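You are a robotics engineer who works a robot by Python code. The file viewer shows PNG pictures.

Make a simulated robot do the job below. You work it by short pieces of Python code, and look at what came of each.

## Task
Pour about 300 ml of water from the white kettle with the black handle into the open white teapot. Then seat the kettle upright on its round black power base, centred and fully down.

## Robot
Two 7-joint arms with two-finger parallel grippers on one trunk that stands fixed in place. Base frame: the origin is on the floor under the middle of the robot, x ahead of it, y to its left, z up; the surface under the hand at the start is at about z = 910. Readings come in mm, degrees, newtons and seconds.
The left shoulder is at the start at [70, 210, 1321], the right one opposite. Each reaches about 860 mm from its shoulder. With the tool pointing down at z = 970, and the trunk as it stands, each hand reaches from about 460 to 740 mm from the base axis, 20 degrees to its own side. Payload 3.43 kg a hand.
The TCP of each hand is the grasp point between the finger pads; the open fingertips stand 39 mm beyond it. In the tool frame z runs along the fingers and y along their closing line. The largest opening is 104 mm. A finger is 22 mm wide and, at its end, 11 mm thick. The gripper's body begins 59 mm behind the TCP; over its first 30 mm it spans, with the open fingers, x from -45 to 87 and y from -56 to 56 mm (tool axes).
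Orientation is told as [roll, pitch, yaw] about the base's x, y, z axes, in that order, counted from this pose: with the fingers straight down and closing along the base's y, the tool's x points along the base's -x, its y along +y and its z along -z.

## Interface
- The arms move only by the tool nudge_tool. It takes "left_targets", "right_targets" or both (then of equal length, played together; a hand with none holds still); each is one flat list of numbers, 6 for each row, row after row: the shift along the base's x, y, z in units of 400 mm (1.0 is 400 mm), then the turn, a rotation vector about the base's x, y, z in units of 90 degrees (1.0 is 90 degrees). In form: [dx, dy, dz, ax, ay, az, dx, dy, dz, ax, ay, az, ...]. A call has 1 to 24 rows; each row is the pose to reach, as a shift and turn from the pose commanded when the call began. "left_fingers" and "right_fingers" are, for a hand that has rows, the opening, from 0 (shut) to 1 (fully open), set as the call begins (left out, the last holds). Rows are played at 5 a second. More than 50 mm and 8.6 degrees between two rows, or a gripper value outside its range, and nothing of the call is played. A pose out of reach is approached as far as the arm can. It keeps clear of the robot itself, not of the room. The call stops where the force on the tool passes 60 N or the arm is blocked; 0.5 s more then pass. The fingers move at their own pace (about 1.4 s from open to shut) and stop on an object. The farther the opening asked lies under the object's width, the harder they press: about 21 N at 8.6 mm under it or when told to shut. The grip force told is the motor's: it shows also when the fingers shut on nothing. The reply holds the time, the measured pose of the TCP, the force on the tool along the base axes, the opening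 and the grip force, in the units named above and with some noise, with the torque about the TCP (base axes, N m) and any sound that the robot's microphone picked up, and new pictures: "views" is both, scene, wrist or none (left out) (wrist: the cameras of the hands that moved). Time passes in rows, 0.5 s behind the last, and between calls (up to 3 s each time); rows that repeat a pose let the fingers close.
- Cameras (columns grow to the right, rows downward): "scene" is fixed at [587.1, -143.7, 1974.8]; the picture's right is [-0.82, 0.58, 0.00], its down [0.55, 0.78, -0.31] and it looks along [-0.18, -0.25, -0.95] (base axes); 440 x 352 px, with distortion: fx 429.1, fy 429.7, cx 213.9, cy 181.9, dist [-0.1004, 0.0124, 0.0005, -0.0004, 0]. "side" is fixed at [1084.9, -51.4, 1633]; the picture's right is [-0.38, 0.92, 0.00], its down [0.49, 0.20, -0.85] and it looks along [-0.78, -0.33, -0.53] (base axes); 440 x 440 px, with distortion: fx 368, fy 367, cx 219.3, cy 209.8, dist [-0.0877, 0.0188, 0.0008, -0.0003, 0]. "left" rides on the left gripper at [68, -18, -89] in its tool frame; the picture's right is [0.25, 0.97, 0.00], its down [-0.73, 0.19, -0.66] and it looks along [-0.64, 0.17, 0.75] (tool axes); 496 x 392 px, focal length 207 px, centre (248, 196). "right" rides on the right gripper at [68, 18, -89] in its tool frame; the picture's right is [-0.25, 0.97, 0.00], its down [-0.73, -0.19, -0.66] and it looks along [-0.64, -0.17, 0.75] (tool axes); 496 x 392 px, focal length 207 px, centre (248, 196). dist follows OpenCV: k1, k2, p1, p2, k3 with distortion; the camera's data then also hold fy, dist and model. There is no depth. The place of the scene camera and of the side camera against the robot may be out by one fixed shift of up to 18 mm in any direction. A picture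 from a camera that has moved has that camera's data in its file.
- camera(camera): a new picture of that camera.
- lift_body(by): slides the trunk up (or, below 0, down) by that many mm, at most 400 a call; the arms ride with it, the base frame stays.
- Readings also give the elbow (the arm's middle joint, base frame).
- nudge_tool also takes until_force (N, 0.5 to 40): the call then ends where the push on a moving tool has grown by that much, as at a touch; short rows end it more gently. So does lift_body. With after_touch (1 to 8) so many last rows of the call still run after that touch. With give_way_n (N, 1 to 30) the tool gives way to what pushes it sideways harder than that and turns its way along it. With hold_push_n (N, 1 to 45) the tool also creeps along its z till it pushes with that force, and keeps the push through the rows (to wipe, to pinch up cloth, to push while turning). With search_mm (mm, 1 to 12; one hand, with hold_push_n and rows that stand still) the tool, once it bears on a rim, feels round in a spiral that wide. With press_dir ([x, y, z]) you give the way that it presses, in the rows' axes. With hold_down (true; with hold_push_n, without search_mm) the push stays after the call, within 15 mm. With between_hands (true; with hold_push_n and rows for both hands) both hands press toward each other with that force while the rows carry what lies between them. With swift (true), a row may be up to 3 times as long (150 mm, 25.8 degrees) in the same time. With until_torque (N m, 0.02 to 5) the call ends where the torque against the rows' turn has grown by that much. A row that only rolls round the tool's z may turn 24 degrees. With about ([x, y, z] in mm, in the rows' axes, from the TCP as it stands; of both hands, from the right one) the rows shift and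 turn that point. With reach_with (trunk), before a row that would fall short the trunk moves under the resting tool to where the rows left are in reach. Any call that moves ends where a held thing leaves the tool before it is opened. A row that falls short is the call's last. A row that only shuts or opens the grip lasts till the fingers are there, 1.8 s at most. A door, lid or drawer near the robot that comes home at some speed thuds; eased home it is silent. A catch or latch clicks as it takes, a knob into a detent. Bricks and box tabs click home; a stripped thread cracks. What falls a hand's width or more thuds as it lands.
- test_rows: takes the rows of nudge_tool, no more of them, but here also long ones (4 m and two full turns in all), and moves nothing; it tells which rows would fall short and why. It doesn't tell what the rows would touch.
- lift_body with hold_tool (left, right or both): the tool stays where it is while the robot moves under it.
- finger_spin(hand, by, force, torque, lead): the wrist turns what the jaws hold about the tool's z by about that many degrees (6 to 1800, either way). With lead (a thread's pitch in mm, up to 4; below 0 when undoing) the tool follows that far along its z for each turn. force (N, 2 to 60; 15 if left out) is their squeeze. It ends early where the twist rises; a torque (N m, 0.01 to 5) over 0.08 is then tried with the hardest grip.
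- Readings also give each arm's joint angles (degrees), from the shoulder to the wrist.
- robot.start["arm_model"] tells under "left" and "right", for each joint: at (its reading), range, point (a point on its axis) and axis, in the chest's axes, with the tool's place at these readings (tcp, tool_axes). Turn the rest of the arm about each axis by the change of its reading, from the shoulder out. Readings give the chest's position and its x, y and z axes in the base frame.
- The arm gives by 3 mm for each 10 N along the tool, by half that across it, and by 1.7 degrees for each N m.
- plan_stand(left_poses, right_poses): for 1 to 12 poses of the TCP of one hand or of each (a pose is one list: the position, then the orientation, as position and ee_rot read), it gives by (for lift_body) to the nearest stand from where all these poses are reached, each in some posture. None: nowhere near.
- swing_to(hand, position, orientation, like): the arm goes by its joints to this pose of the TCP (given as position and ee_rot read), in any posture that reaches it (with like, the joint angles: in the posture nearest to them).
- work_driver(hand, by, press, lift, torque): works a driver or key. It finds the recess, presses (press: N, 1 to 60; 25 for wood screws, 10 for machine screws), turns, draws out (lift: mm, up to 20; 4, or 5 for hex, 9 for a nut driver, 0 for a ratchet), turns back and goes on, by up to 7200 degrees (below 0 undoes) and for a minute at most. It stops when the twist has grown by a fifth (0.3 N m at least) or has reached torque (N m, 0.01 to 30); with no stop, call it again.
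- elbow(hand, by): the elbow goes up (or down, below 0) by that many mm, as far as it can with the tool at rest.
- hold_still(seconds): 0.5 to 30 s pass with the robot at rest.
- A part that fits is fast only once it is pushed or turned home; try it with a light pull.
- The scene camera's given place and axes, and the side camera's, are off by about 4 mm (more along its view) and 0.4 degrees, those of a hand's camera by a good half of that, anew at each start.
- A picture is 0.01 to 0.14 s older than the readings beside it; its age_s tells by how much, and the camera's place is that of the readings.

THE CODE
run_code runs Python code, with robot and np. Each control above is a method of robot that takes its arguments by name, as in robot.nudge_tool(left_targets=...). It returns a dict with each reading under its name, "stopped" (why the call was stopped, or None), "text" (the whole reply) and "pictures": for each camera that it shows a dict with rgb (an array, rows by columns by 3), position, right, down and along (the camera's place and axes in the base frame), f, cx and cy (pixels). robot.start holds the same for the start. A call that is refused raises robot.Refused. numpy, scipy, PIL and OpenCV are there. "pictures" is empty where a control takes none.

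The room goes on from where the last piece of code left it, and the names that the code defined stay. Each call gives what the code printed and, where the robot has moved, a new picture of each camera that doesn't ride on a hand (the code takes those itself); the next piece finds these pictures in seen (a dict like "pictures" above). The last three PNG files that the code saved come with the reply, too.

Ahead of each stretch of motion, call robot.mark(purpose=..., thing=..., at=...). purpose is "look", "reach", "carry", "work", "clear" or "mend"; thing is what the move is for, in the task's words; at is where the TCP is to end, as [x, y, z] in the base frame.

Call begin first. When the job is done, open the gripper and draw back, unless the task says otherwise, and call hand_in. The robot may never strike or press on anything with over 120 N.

Request:
begin()

```text
The code runs in /workdir/runs/start0.
time: 0.0
left_position: [377.6, -3.9, 1366.4]
left_ee_rot: [0.1, 0.0, 0.1]
left_ft_force: [0.6, 0.0, 0.1]
left_wrist_torque: [0.0, -0.02, 0.02]
left_finger_gap: 103.9
left_gripper_force: 0.1
left_joint angles: [156.1, 5.9, -114.2, 103.0, -55.3, 60.2, -167.9]
left_elbow: [223.3, 219.0, 1641.0]
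right_position: [285.3, -427.5, 1265.0]
right_ee_rot: [0.0, 0.1, 0.1]
right_ft_force: [-0.4, -0.5, 0.8]
right_wrist_torque: [-0.05, 0.0, 0.0]
right_finger_gap: 103.9
right_gripper_force: 0.0
right_joint angles: [13.1, 136.9, -6.3, 129.3, -64.0, 40.2, 130.6]
right_elbow: [39.9, -455.1, 1577.7]
trunk travel left (down, up): [-816.0, 124.0]
chest position: [2.7, -3.1, 1321.2]
chest axes: [[1.0, 0.0002, -0.0022], [-0.0002, 1.0, 0.0017], [0.0022, -0.0017, 1.0]]
at 0 s; pictures: scene, side
```

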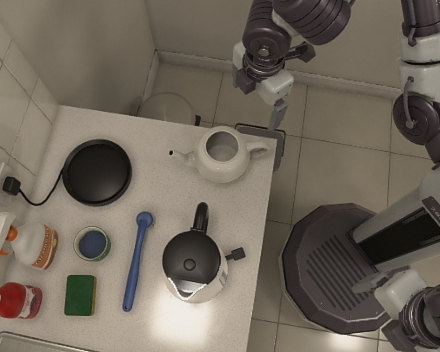

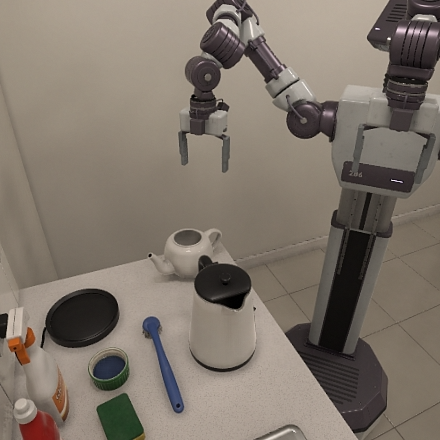

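```python
import numpy as np, cv2, json
from PIL import Image
S=robot.start
print(S.keys())
print(S['arm_model'])
for k,v in S['pictures'].items():
    print(k,{a:b for a,b in v.items() if a!='rgb'})
def save(p,name,scale=3,crop=None):
    im=p['rgb'] if isinstance(p,dict) else p
    im=np.asarray(im).astype(np.uint8)
    if crop: im=im[crop[1]:crop[3],crop[0]:crop[2]]
    im=cv2.resize(im,None,fx=scale,fy=scale,interpolation=cv2.INTER_CUBIC)
    Image.fromarray(im).save(name)
save(S['pictures']['scene'],'scene.png',3)
save(S['pictures']['side'],'side.png',3)
r=robot.camera(camera='right'); l=robot.camera(camera='left')
print(r['text'])
print(r['pictures'].keys())
R0=r['pictures']['right'];L0=l['pictures']['left']
save(np.hstack([L0['rgb'],R0['rgb']]),'hands.png',2)
```

```text
dict_keys(['stopped', 'text', 'time', 'left_position', 'left_ee_rot', 'left_ft_force', 'left_wrist_torque', 'left_finger_gap', 'left_gripper_force', 'left_joint angles', 'left_elbow', 'right_position', 'right_ee_rot', 'right_ft_force', 'right_wrist_torque', 'right_finger_gap', 'right_gripper_force', 'right_joint angles', 'right_elbow', 'trunk travel left (down, up)', 'chest position', 'chest axes', 'pictures', 'arm_model'])
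{'left': {'at': [156.07, 5.93, -114.23, 103.0, -55.28, 60.15, -167.94], 'range': [[-66.0, 170.0], [-23.0, 147.0], [-147.0, 147.0], [2.0, 144.0], [-84.0, 84.0], [-115.0, 115.0], [-172.0, 172.0]], 'point': [[67.1, 141.1, 0.1], [67.1, 211.8, 0.0], [109.9, 223.0, 97.0], [222.2, 221.6, 320.8], [306.6, 16.0, 284.5], [371.0, 2.2, 247.1], [371.2, 2.1, 192.1]], 'axis': [[0.0, -1.0, 0.0017], [-0.915, 0.0007, 0.4035], [-0.4014, -0.1049, -0.9099], [0.8172, 0.4075, -0.4075], [-0.4841, 0.1018, -0.8691], [0.2085, 0.978, -0.0016], [-0.0031, 0.0023, 1.0]], 'slides': [False, False, False, False, False, False, False], 'tcp': [371.6, 1.8, 47.6], 'tool_axes': [[-1.0, -0.0004, -0.0031], [-0.0004, 1.0, -0.0023], [0.0031, -0.0023, -1.0]]}, 'right': {'at': [13.07, 136.95, -6.27, 129.32, -64.01, 40.18, 130.62], 'range': [[-66.0, 170.0], [-23.0, 147.0], [-147.0, 147.0], [2.0, 144.0], [-84.0, 84.0], [-115.0, 115.0], [-172.0, 172.0]], 'point': [[67.1, -136.5, 0.6], [67.1, -207.2, 0.7], [49.4, -279.8, 76.7], [37.7, -451.6, 258.5], [246.3, -386.5, 204.1], [278.4, -423.7, 146.5], [278.7, -423.9, 91.5]], 'axis': [[0.0, -1.0, 0.0017], [-0.9736, -0.0004, -0.2282], [-0.1668, -0.6814, 0.7126], [-0.0486, 0.7276, 0.6843], [0.495, -0.5775, 0.6492], [0.7585, 0.6516, 0.0014], [0.0045, -0.0031, -1.0]], 'slides': [False, False, False, False, False, False, False], 'tcp': [279.3, -424.4, -53.0], 'tool_axes': [[-1.0, -0.0007, -0.0045], [-0.0007, 1.0, -0.0031], [0.0045, -0.0031, -1.0]]}}
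scene {'position': array([ 587.1, -143.7, 1974.8]), 'right': array([-0.8178,  0.5754,  0.    ]), 'down': array([ 0.5473,  0.7779, -0.3089]), 'along': array([-0.1778, -0.2526, -0.9511]), 'f': 429.1, 'cx': 213.9, 'cy': 181.9, 'fy': 429.7, 'dist': array([-0.1004,  0.0124,  0.0005, -0.0004,  0.    ]), 'model': 'radial', 'age_s': 0.085}
right {'position': array([ 218.3, -411.8, 1353.6]), 'right': array([ 2.518e-01,  9.677e-01, -1.000e-04]), 'down': array([ 0.7293, -0.1898,  0.6574]), 'along': array([ 0.6362, -0.1657, -0.7536]), 'f': 207.2, 'cx': 248.0, 'cy': 196.0, 'age_s': 0.088}
left {'position': array([ 309. ,  -21.9, 1456.5]), 'right': array([-0.2525,  0.9676,  0.001 ]), 'down': array([0.731 , 0.1901, 0.6554]), 'along': array([ 0.634 ,  0.1662, -0.7553]), 'f': 207.2, 'cx': 248.0, 'cy': 196.0, 'age_s': 0.096}
side {'position': array([1084.9,  -51.4, 1633. ]), 'right': array([-0.3844,  0.9232,  0.    ]), 'down': array([ 0.4916,  0.2047, -0.8464]), 'along': array([-0.7814, -0.3254, -0.5326]), 'f': 368.0, 'cx': 219.3, 'cy': 209.8, 'fy': 367.0, 'dist': array([-0.0877,  0.0188,  0.0008, -0.0003,  0.    ]), 'model': 'radial', 'age_s': 0.081}
taken
dict_keys(['right'])
at 0 s; pictures: scene.png, side.png, hands.png
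```

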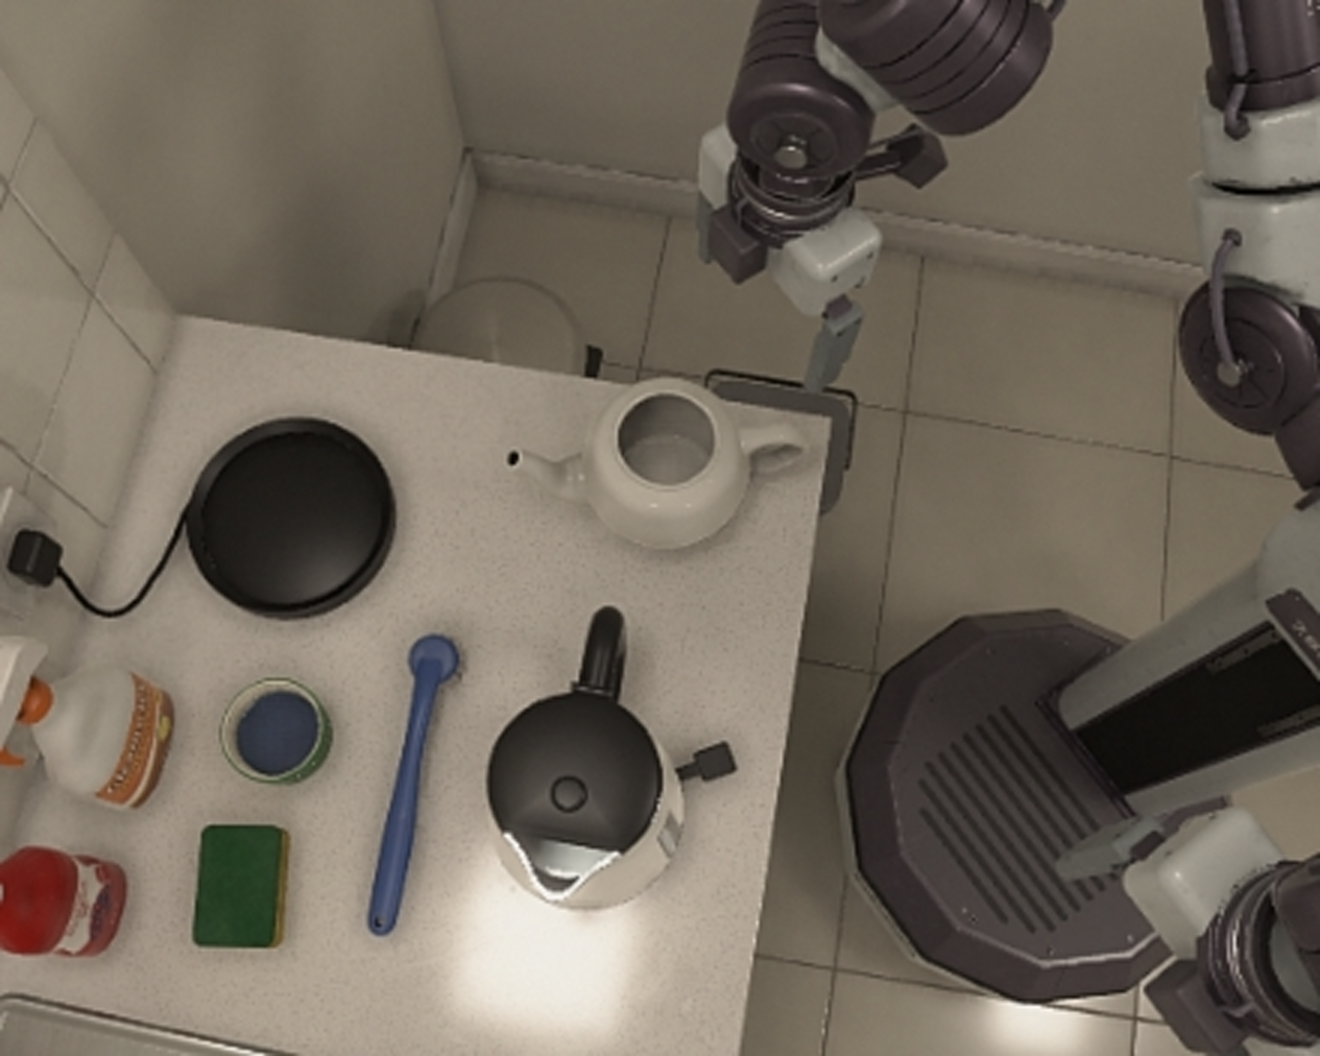

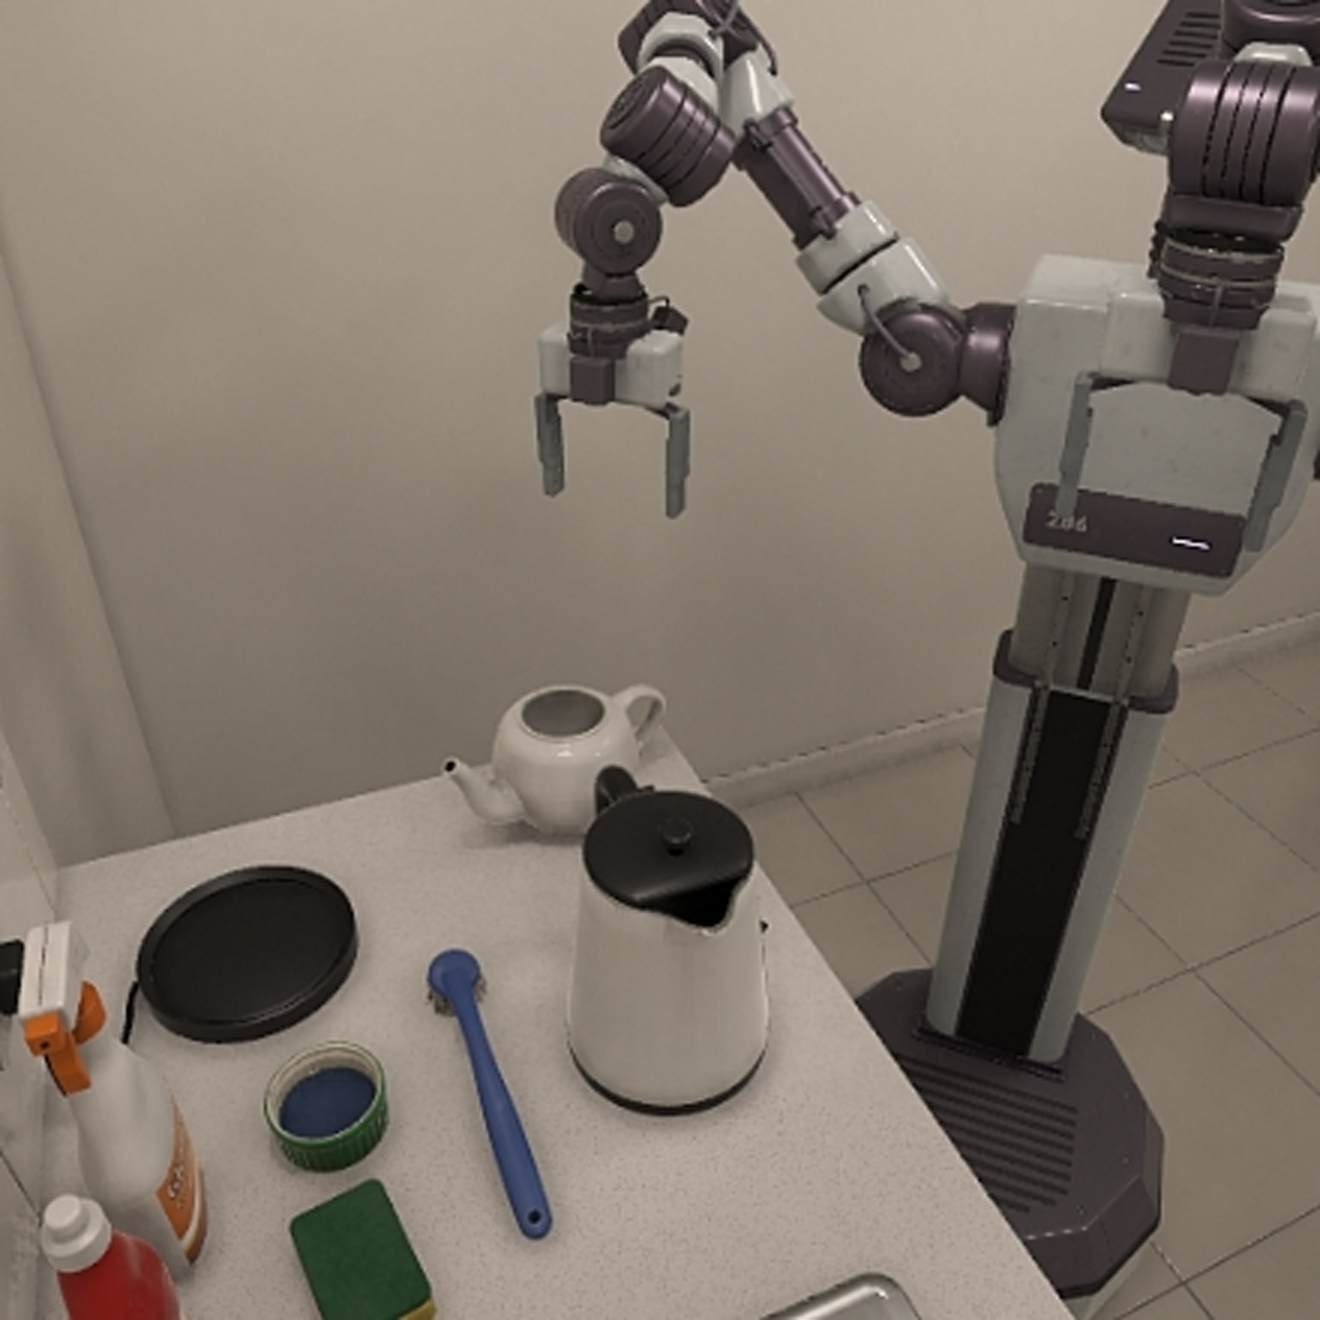

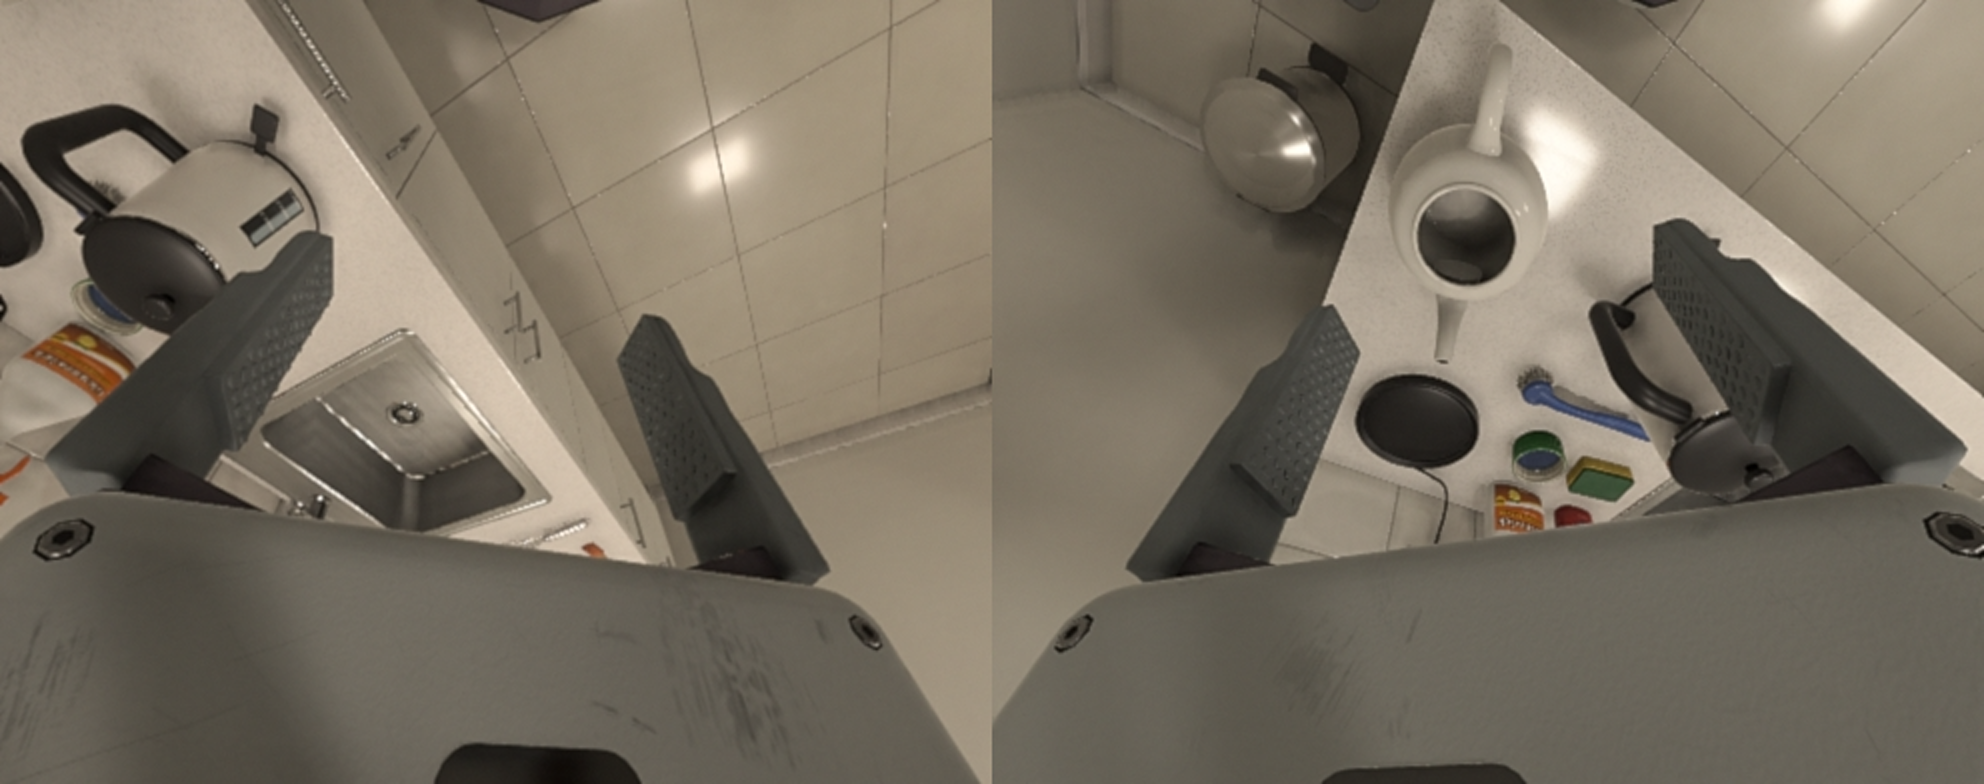

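```python
def avgcam(name,n=6):
    ps=[robot.camera(camera=name)['pictures'][name] for i in range(n)]
    p=dict(ps[-1]); p['rgb']=np.mean([q['rgb'].astype(float) for q in ps],0).round().astype(np.uint8)
    for k in ['position','right','down','along']:
        p[k]=np.mean([q[k] for q in ps],0)
    return p
C0={k:avgcam(k) for k in ['scene','side','left','right']}
def KD(p):
    K=np.array([[p['f'],0,p['cx']],[0,p.get('fy',p['f']),p['cy']],[0,0,1.]])
    D=np.array(p.get('dist',np.zeros(5)),float)
    return K,D
def Rc(p): return np.array([p['right'],p['down'],p['along']],float)
def ray(p,uv):
    K,D=KD(p)
    x=cv2.undistortPoints(np.array(uv,float).reshape(-1,1,2),K,D).reshape(-1,2)
    d=np.c_[x,np.ones(len(x))]@Rc(p)
    d/=np.linalg.norm(d,axis=1,keepdims=True)
    return d if np.ndim(uv)>1 else d[0]
def onz(p,uv,z):
    d=np.atleast_2d(ray(p,uv)); o=np.array(p['position'])
    P=o+d*((z-o[2])/d[:,2:3])
    return P if np.ndim(uv)>1 else P[0]
def proj(p,P):
    K,D=KD(p)
    Q=(np.atleast_2d(P)-p['position'])@Rc(p).T
    uv=cv2.projectPoints(Q.astype(float),np.zeros(3),np.zeros(3),K,D)[0].reshape(-1,2)
    return uv if np.ndim(P)>1 else uv[0]
def tri(obs):
    A=np.zeros((3,3));b=np.zeros(3)
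    for p,uv in obs:
        d=ray(p,uv);M=np.eye(3)-np.outer(d,d);A+=M;b+=M@p['position']
    X=np.linalg.solve(A,b)
    return X,[np.round(proj(p,X)-uv,1) for p,uv in obs]
def zoom(p,crop,scale,name=None,gamma=1.0,grid=10,pts=None,lines=None):
    im=p['rgb'][crop[1]:crop[3],crop[0]:crop[2]].astype(float)
    im=(255*(im/255)**gamma).astype(np.uint8)
    im=cv2.resize(im,None,fx=scale,fy=scale,interpolation=cv2.INTER_CUBIC)
    T=lambda u,v:(int(round((u-crop[0]+.5)*scale-.5)),int(round((v-crop[1]+.5)*scale-.5)))
    if grid:
        for u in range((crop[0]//grid+1)*grid,crop[2],grid):
            x=T(u,0)[0]; cv2.line(im,(x,0),(x,8),(255,255,0),1); cv2.putText(im,str(u),(x-12,20),0,0.4,(255,255,0),1)
            for v in range((crop[1]//grid+1)*grid,crop[3],grid):
                cv2.circle(im,T(u,v),1,(0,255,255),-1)
        for v in range((crop[1]//grid+1)*grid,crop[3],grid):
            y=T(0,v)[1]; cv2.line(im,(0,y),(8,y),(255,255,0),1); cv2.putText(im,str(v),(10,y+4),0,0.4,(255,255,0),1)
    if pts is not None:
        for uv in np.atleast_2d(proj(p,np.array(pts,float))):
            if np.abs(uv).max()<3000: cv2.circle(im,T(*uv),2,(255,0,0),-1)
    if lines is not None:
        for Ln in lines:
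            uv=proj(p,np.array(Ln,float))
            ok=((np.array(Ln)-p['position'])@p['along']>10)&(np.abs(uv).max(1)<3000)
            for i in range(len(uv)-1):
                if ok[i] and ok[i+1]: cv2.line(im,T(*uv[i]),T(*uv[i+1]),(0,255,0),1,cv2.LINE_AA)
    if name: Image.fromarray(im).save(name)
    return im
zoom(C0['scene'],(150,115,290,315),7,'a.png',0.7)
zoom(C0['side'],(135,215,275,385),8,'b.png',0.7)
zoom(C0['left'],(0,30,180,180),7,'c.png',0.7)
print(C0['left']['position'],C0['right']['position'])
```

```text
[ 309.   -21.9 1456.5] [ 218.3 -411.8 1353.6]
at 0 s; pictures: a.png, b.png, c.png
```

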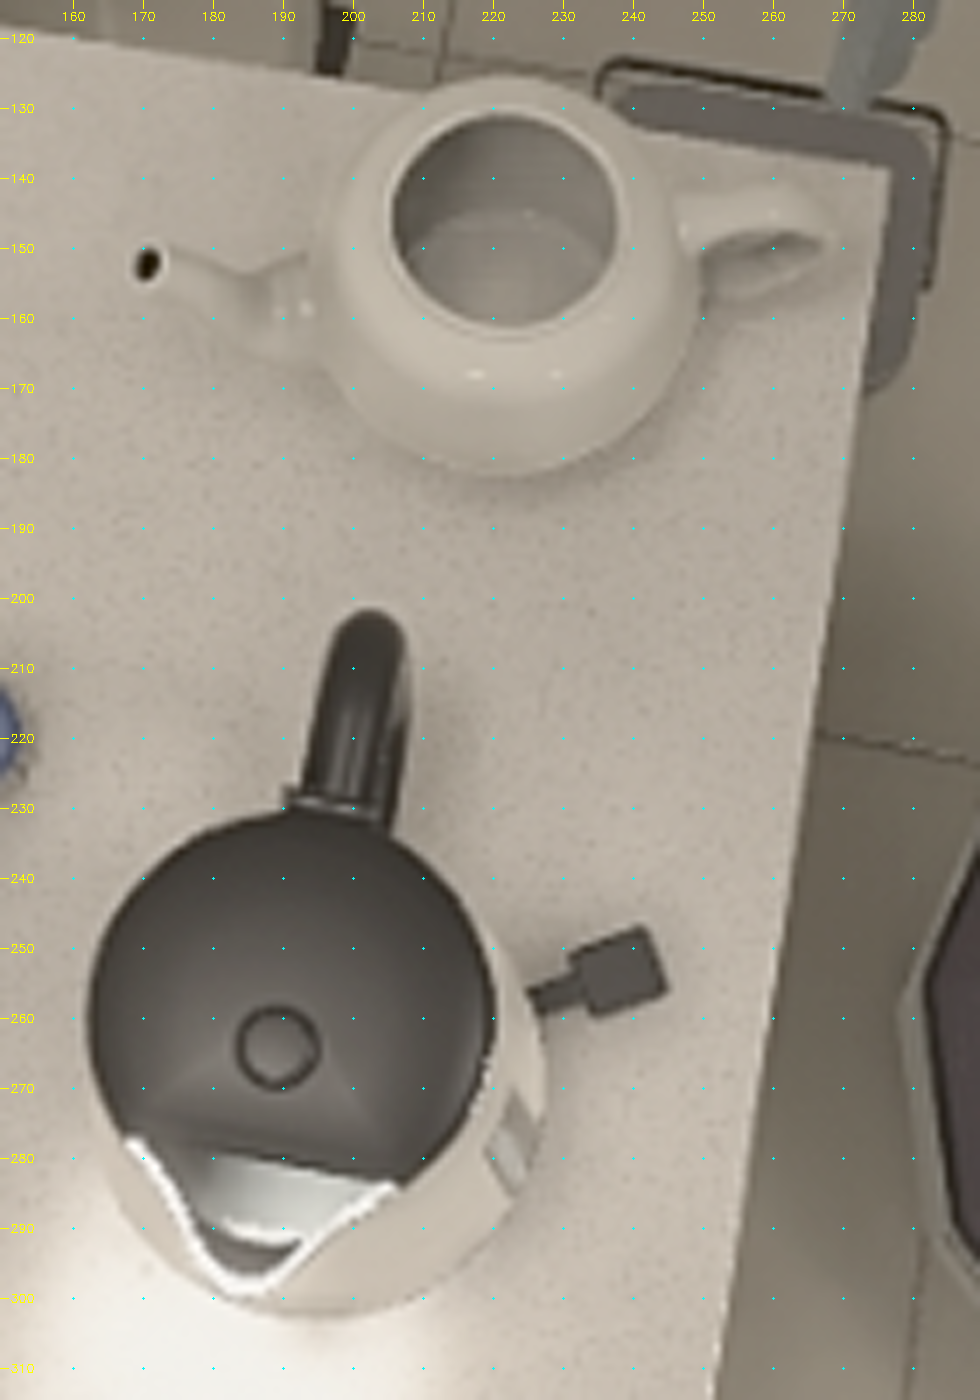

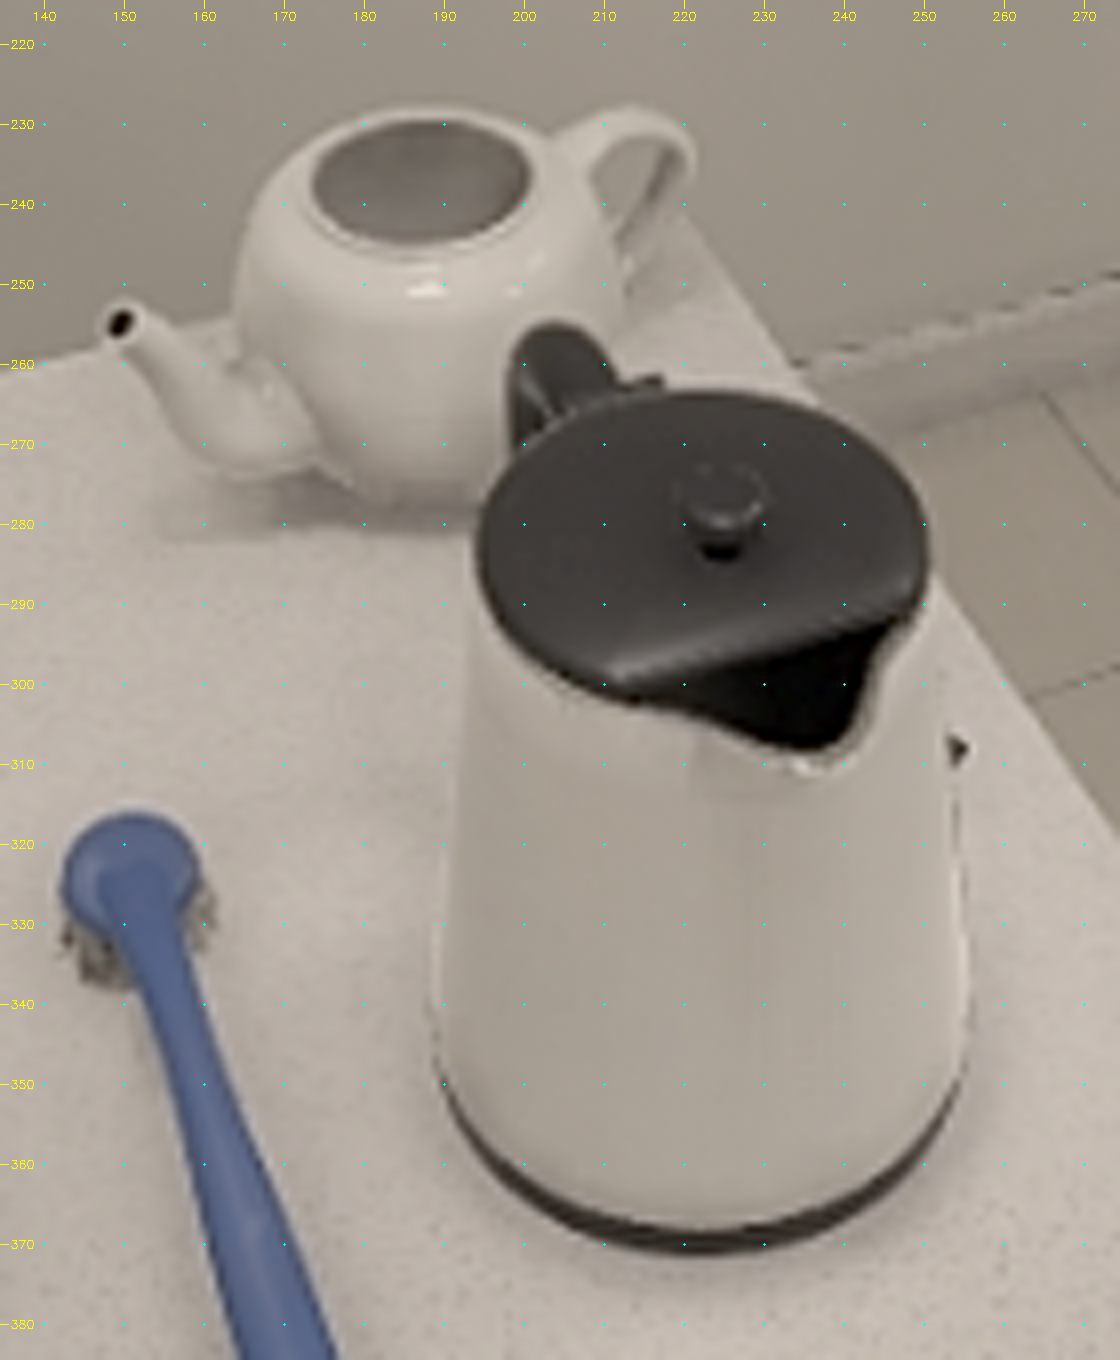

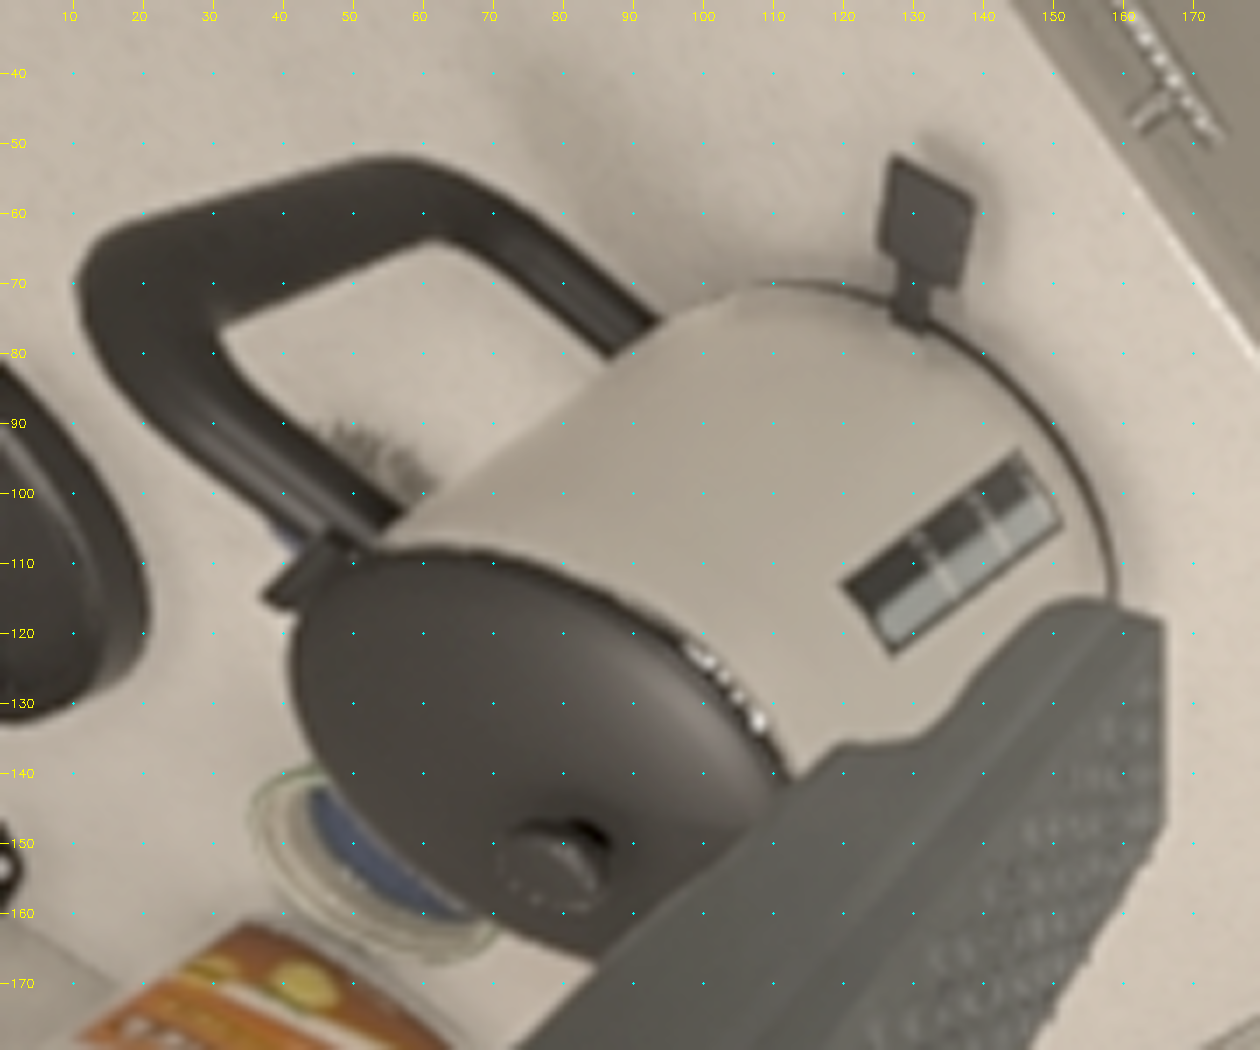

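```python
zoom(C0['right'],(170,10,300,245),6,'a.png',0.7)
zoom(C0['right'],(250,110,410,275),7,'b.png',0.6)
a=zoom(C0['scene'],(50,130,140,215),8,None,0.5)
b=zoom(C0['side'],(35,275,125,360),8,None,0.5)
Image.fromarray(np.hstack([a,b])).save('c.png')
```

```text
at 0 s; pictures: a.png, b.png, c.png
```

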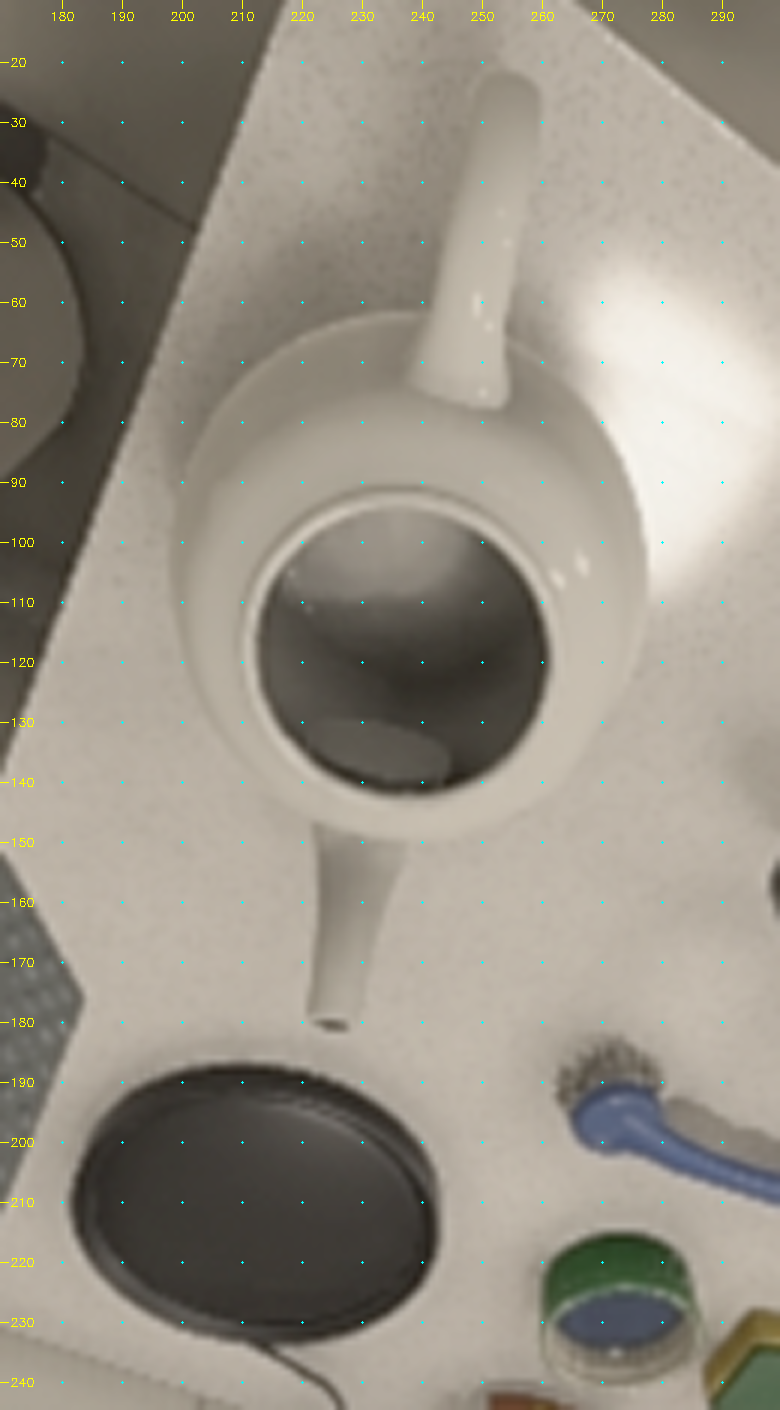

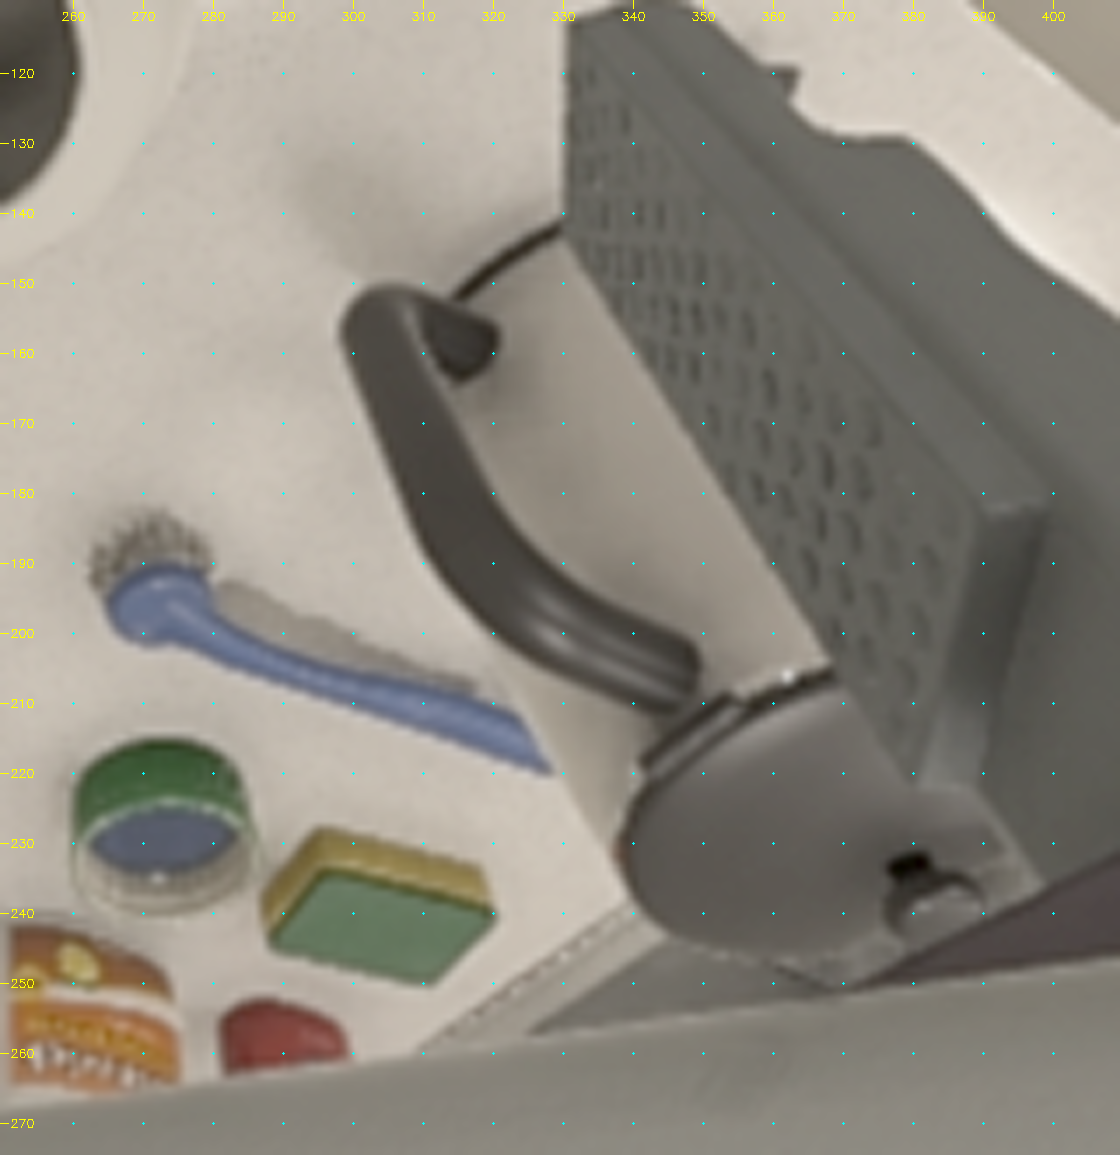

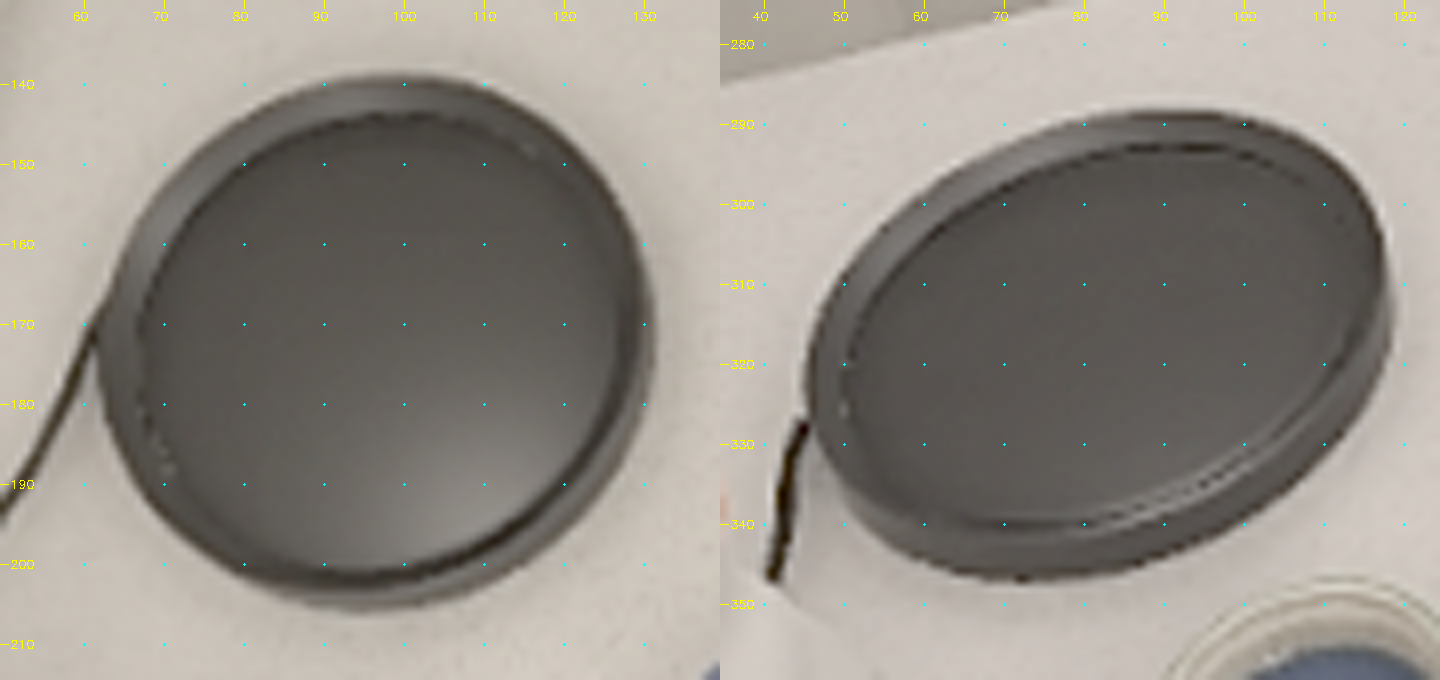

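```python
sc,sd,lc,rc=C0['scene'],C0['side'],C0['left'],C0['right']
print('teapot opening',tri([(sc,(221.8,146)),(sd,(187.2,237.2))]), tri([(sc,(221.8,146)),(sd,(187.2,237.2)),(rc,(236.7,119.5))]))
print('teapot spout',tri([(sc,(170.7,152.3)),(sd,(149.6,254.9))]), tri([(sc,(170.7,152.3)),(sd,(149.6,254.9)),(rc,(225,180.5))]))
print('knob',tri([(sc,(189.2,264.2)),(sd,(224.8,276.3))]), tri([(lc,(78,154.5)),(rc,(383.8,240))]))
print('lever corner',tri([(sc,(245,255.5)),(lc,(138.8,58.3))]),tri([(sc,(245,255.5)),(lc,(138.8,58.3)),(rc,(363.5,119))]))
def fing(pos):
    pts=[]
    for s in (-1,1):
        for y in (52,63):
            for x in (-11,11):
                pts.append(np.array(pos)+[x,s*y,-39])
    return pts
F=fing(S['right_position'])+fing(S['left_position'])
a=zoom(sd,(170,100,250,185),8,None,0.7,pts=F)
b=zoom(sd,(345,115,435,200),8,None,0.7,pts=F)
Image.fromarray(np.hstack([a,b])).save('a.png')
a=zoom(sc,(220,55,300,140),8,None,0.7,pts=F)
b=zoom(sc,(340,255,430,340),8,None,0.7,pts=F)
Image.fromarray(np.hstack([a,b])).save('b.png')
```

```text
teapot opening (array([ 336.94935583, -463.80116366, 1006.22333859]), [array([0.5, 0.3]), array([-0.5, -0.1])]) (array([ 339.24777756, -462.66224831, 1009.28343433]), [array([-0. ,  0.7]), array([-0.5, -0.4]), array([ 0. , -0.7])])
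teapot spout (array([ 447.88932313, -521.34716752, 1006.35322143]), [array([0.6, 0.4]), array([-0.7, -0.1])]) (array([ 451.12443259, -519.59797841, 1012.1326642 ]), [array([-0.3,  0.8]), array([-1., -1.]), array([ 0.7, -1.3])])
knob (array([ 565.31946678, -257.28044838, 1121.80205955]), [array([0.6, 0.5]), array([-0.7, -0.1])]) (array([ 557.69117698, -260.5296026 , 1136.99964612]), [array([ 0.5, -0.6]), array([-0.1,  0.7])])
lever corner (array([ 435.59726942, -226.75554987,  929.66759988]), [array([ 0.1, -1.5]), array([1.6, 1.6])]) (array([ 434.43475417, -225.42879389,  931.29449197]), [array([ 0.9, -1.5]), array([1.9, 1.3]), array([-1. ,  1.2])])
at 0 s; pictures: a.png, b.png
```

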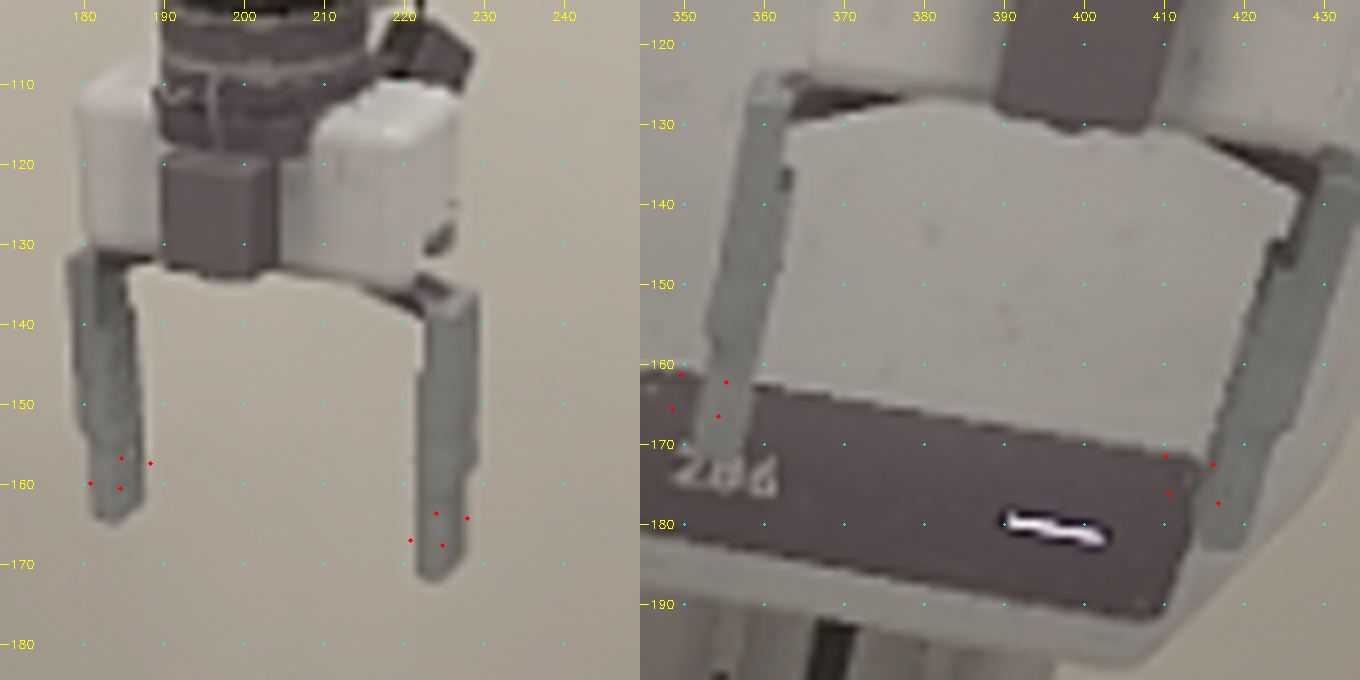

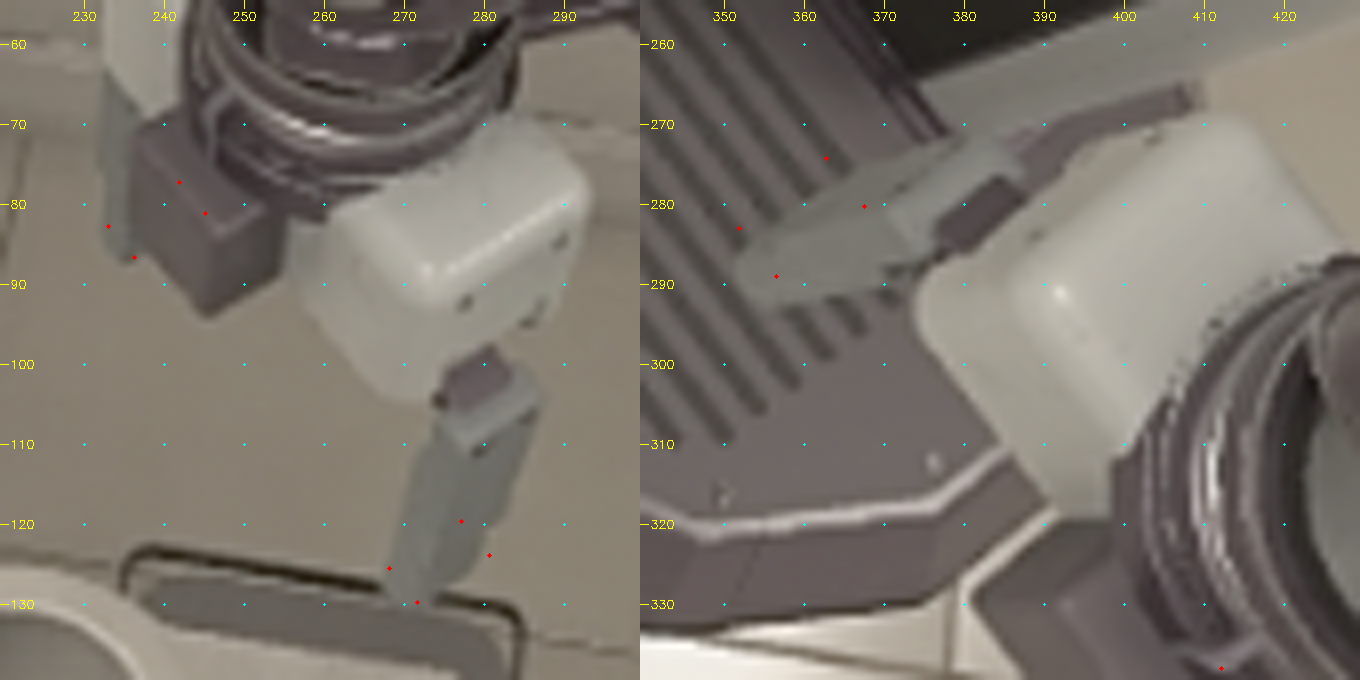

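```python
a=zoom(sc,(55,200,165,325),8,'a.png',0.7)
b=zoom(sd,(80,305,195,440),8,'b.png',0.7)
a=zoom(rc,(50,90,496,310),3,None,0.7,grid=20,pts=F)
b=zoom(lc,(0,90,446,310),3,None,0.7,grid=20,pts=F)
Image.fromarray(np.vstack([a,b])).save('c.png')
```

```text
at 0 s; pictures: a.png, b.png, c.png
```

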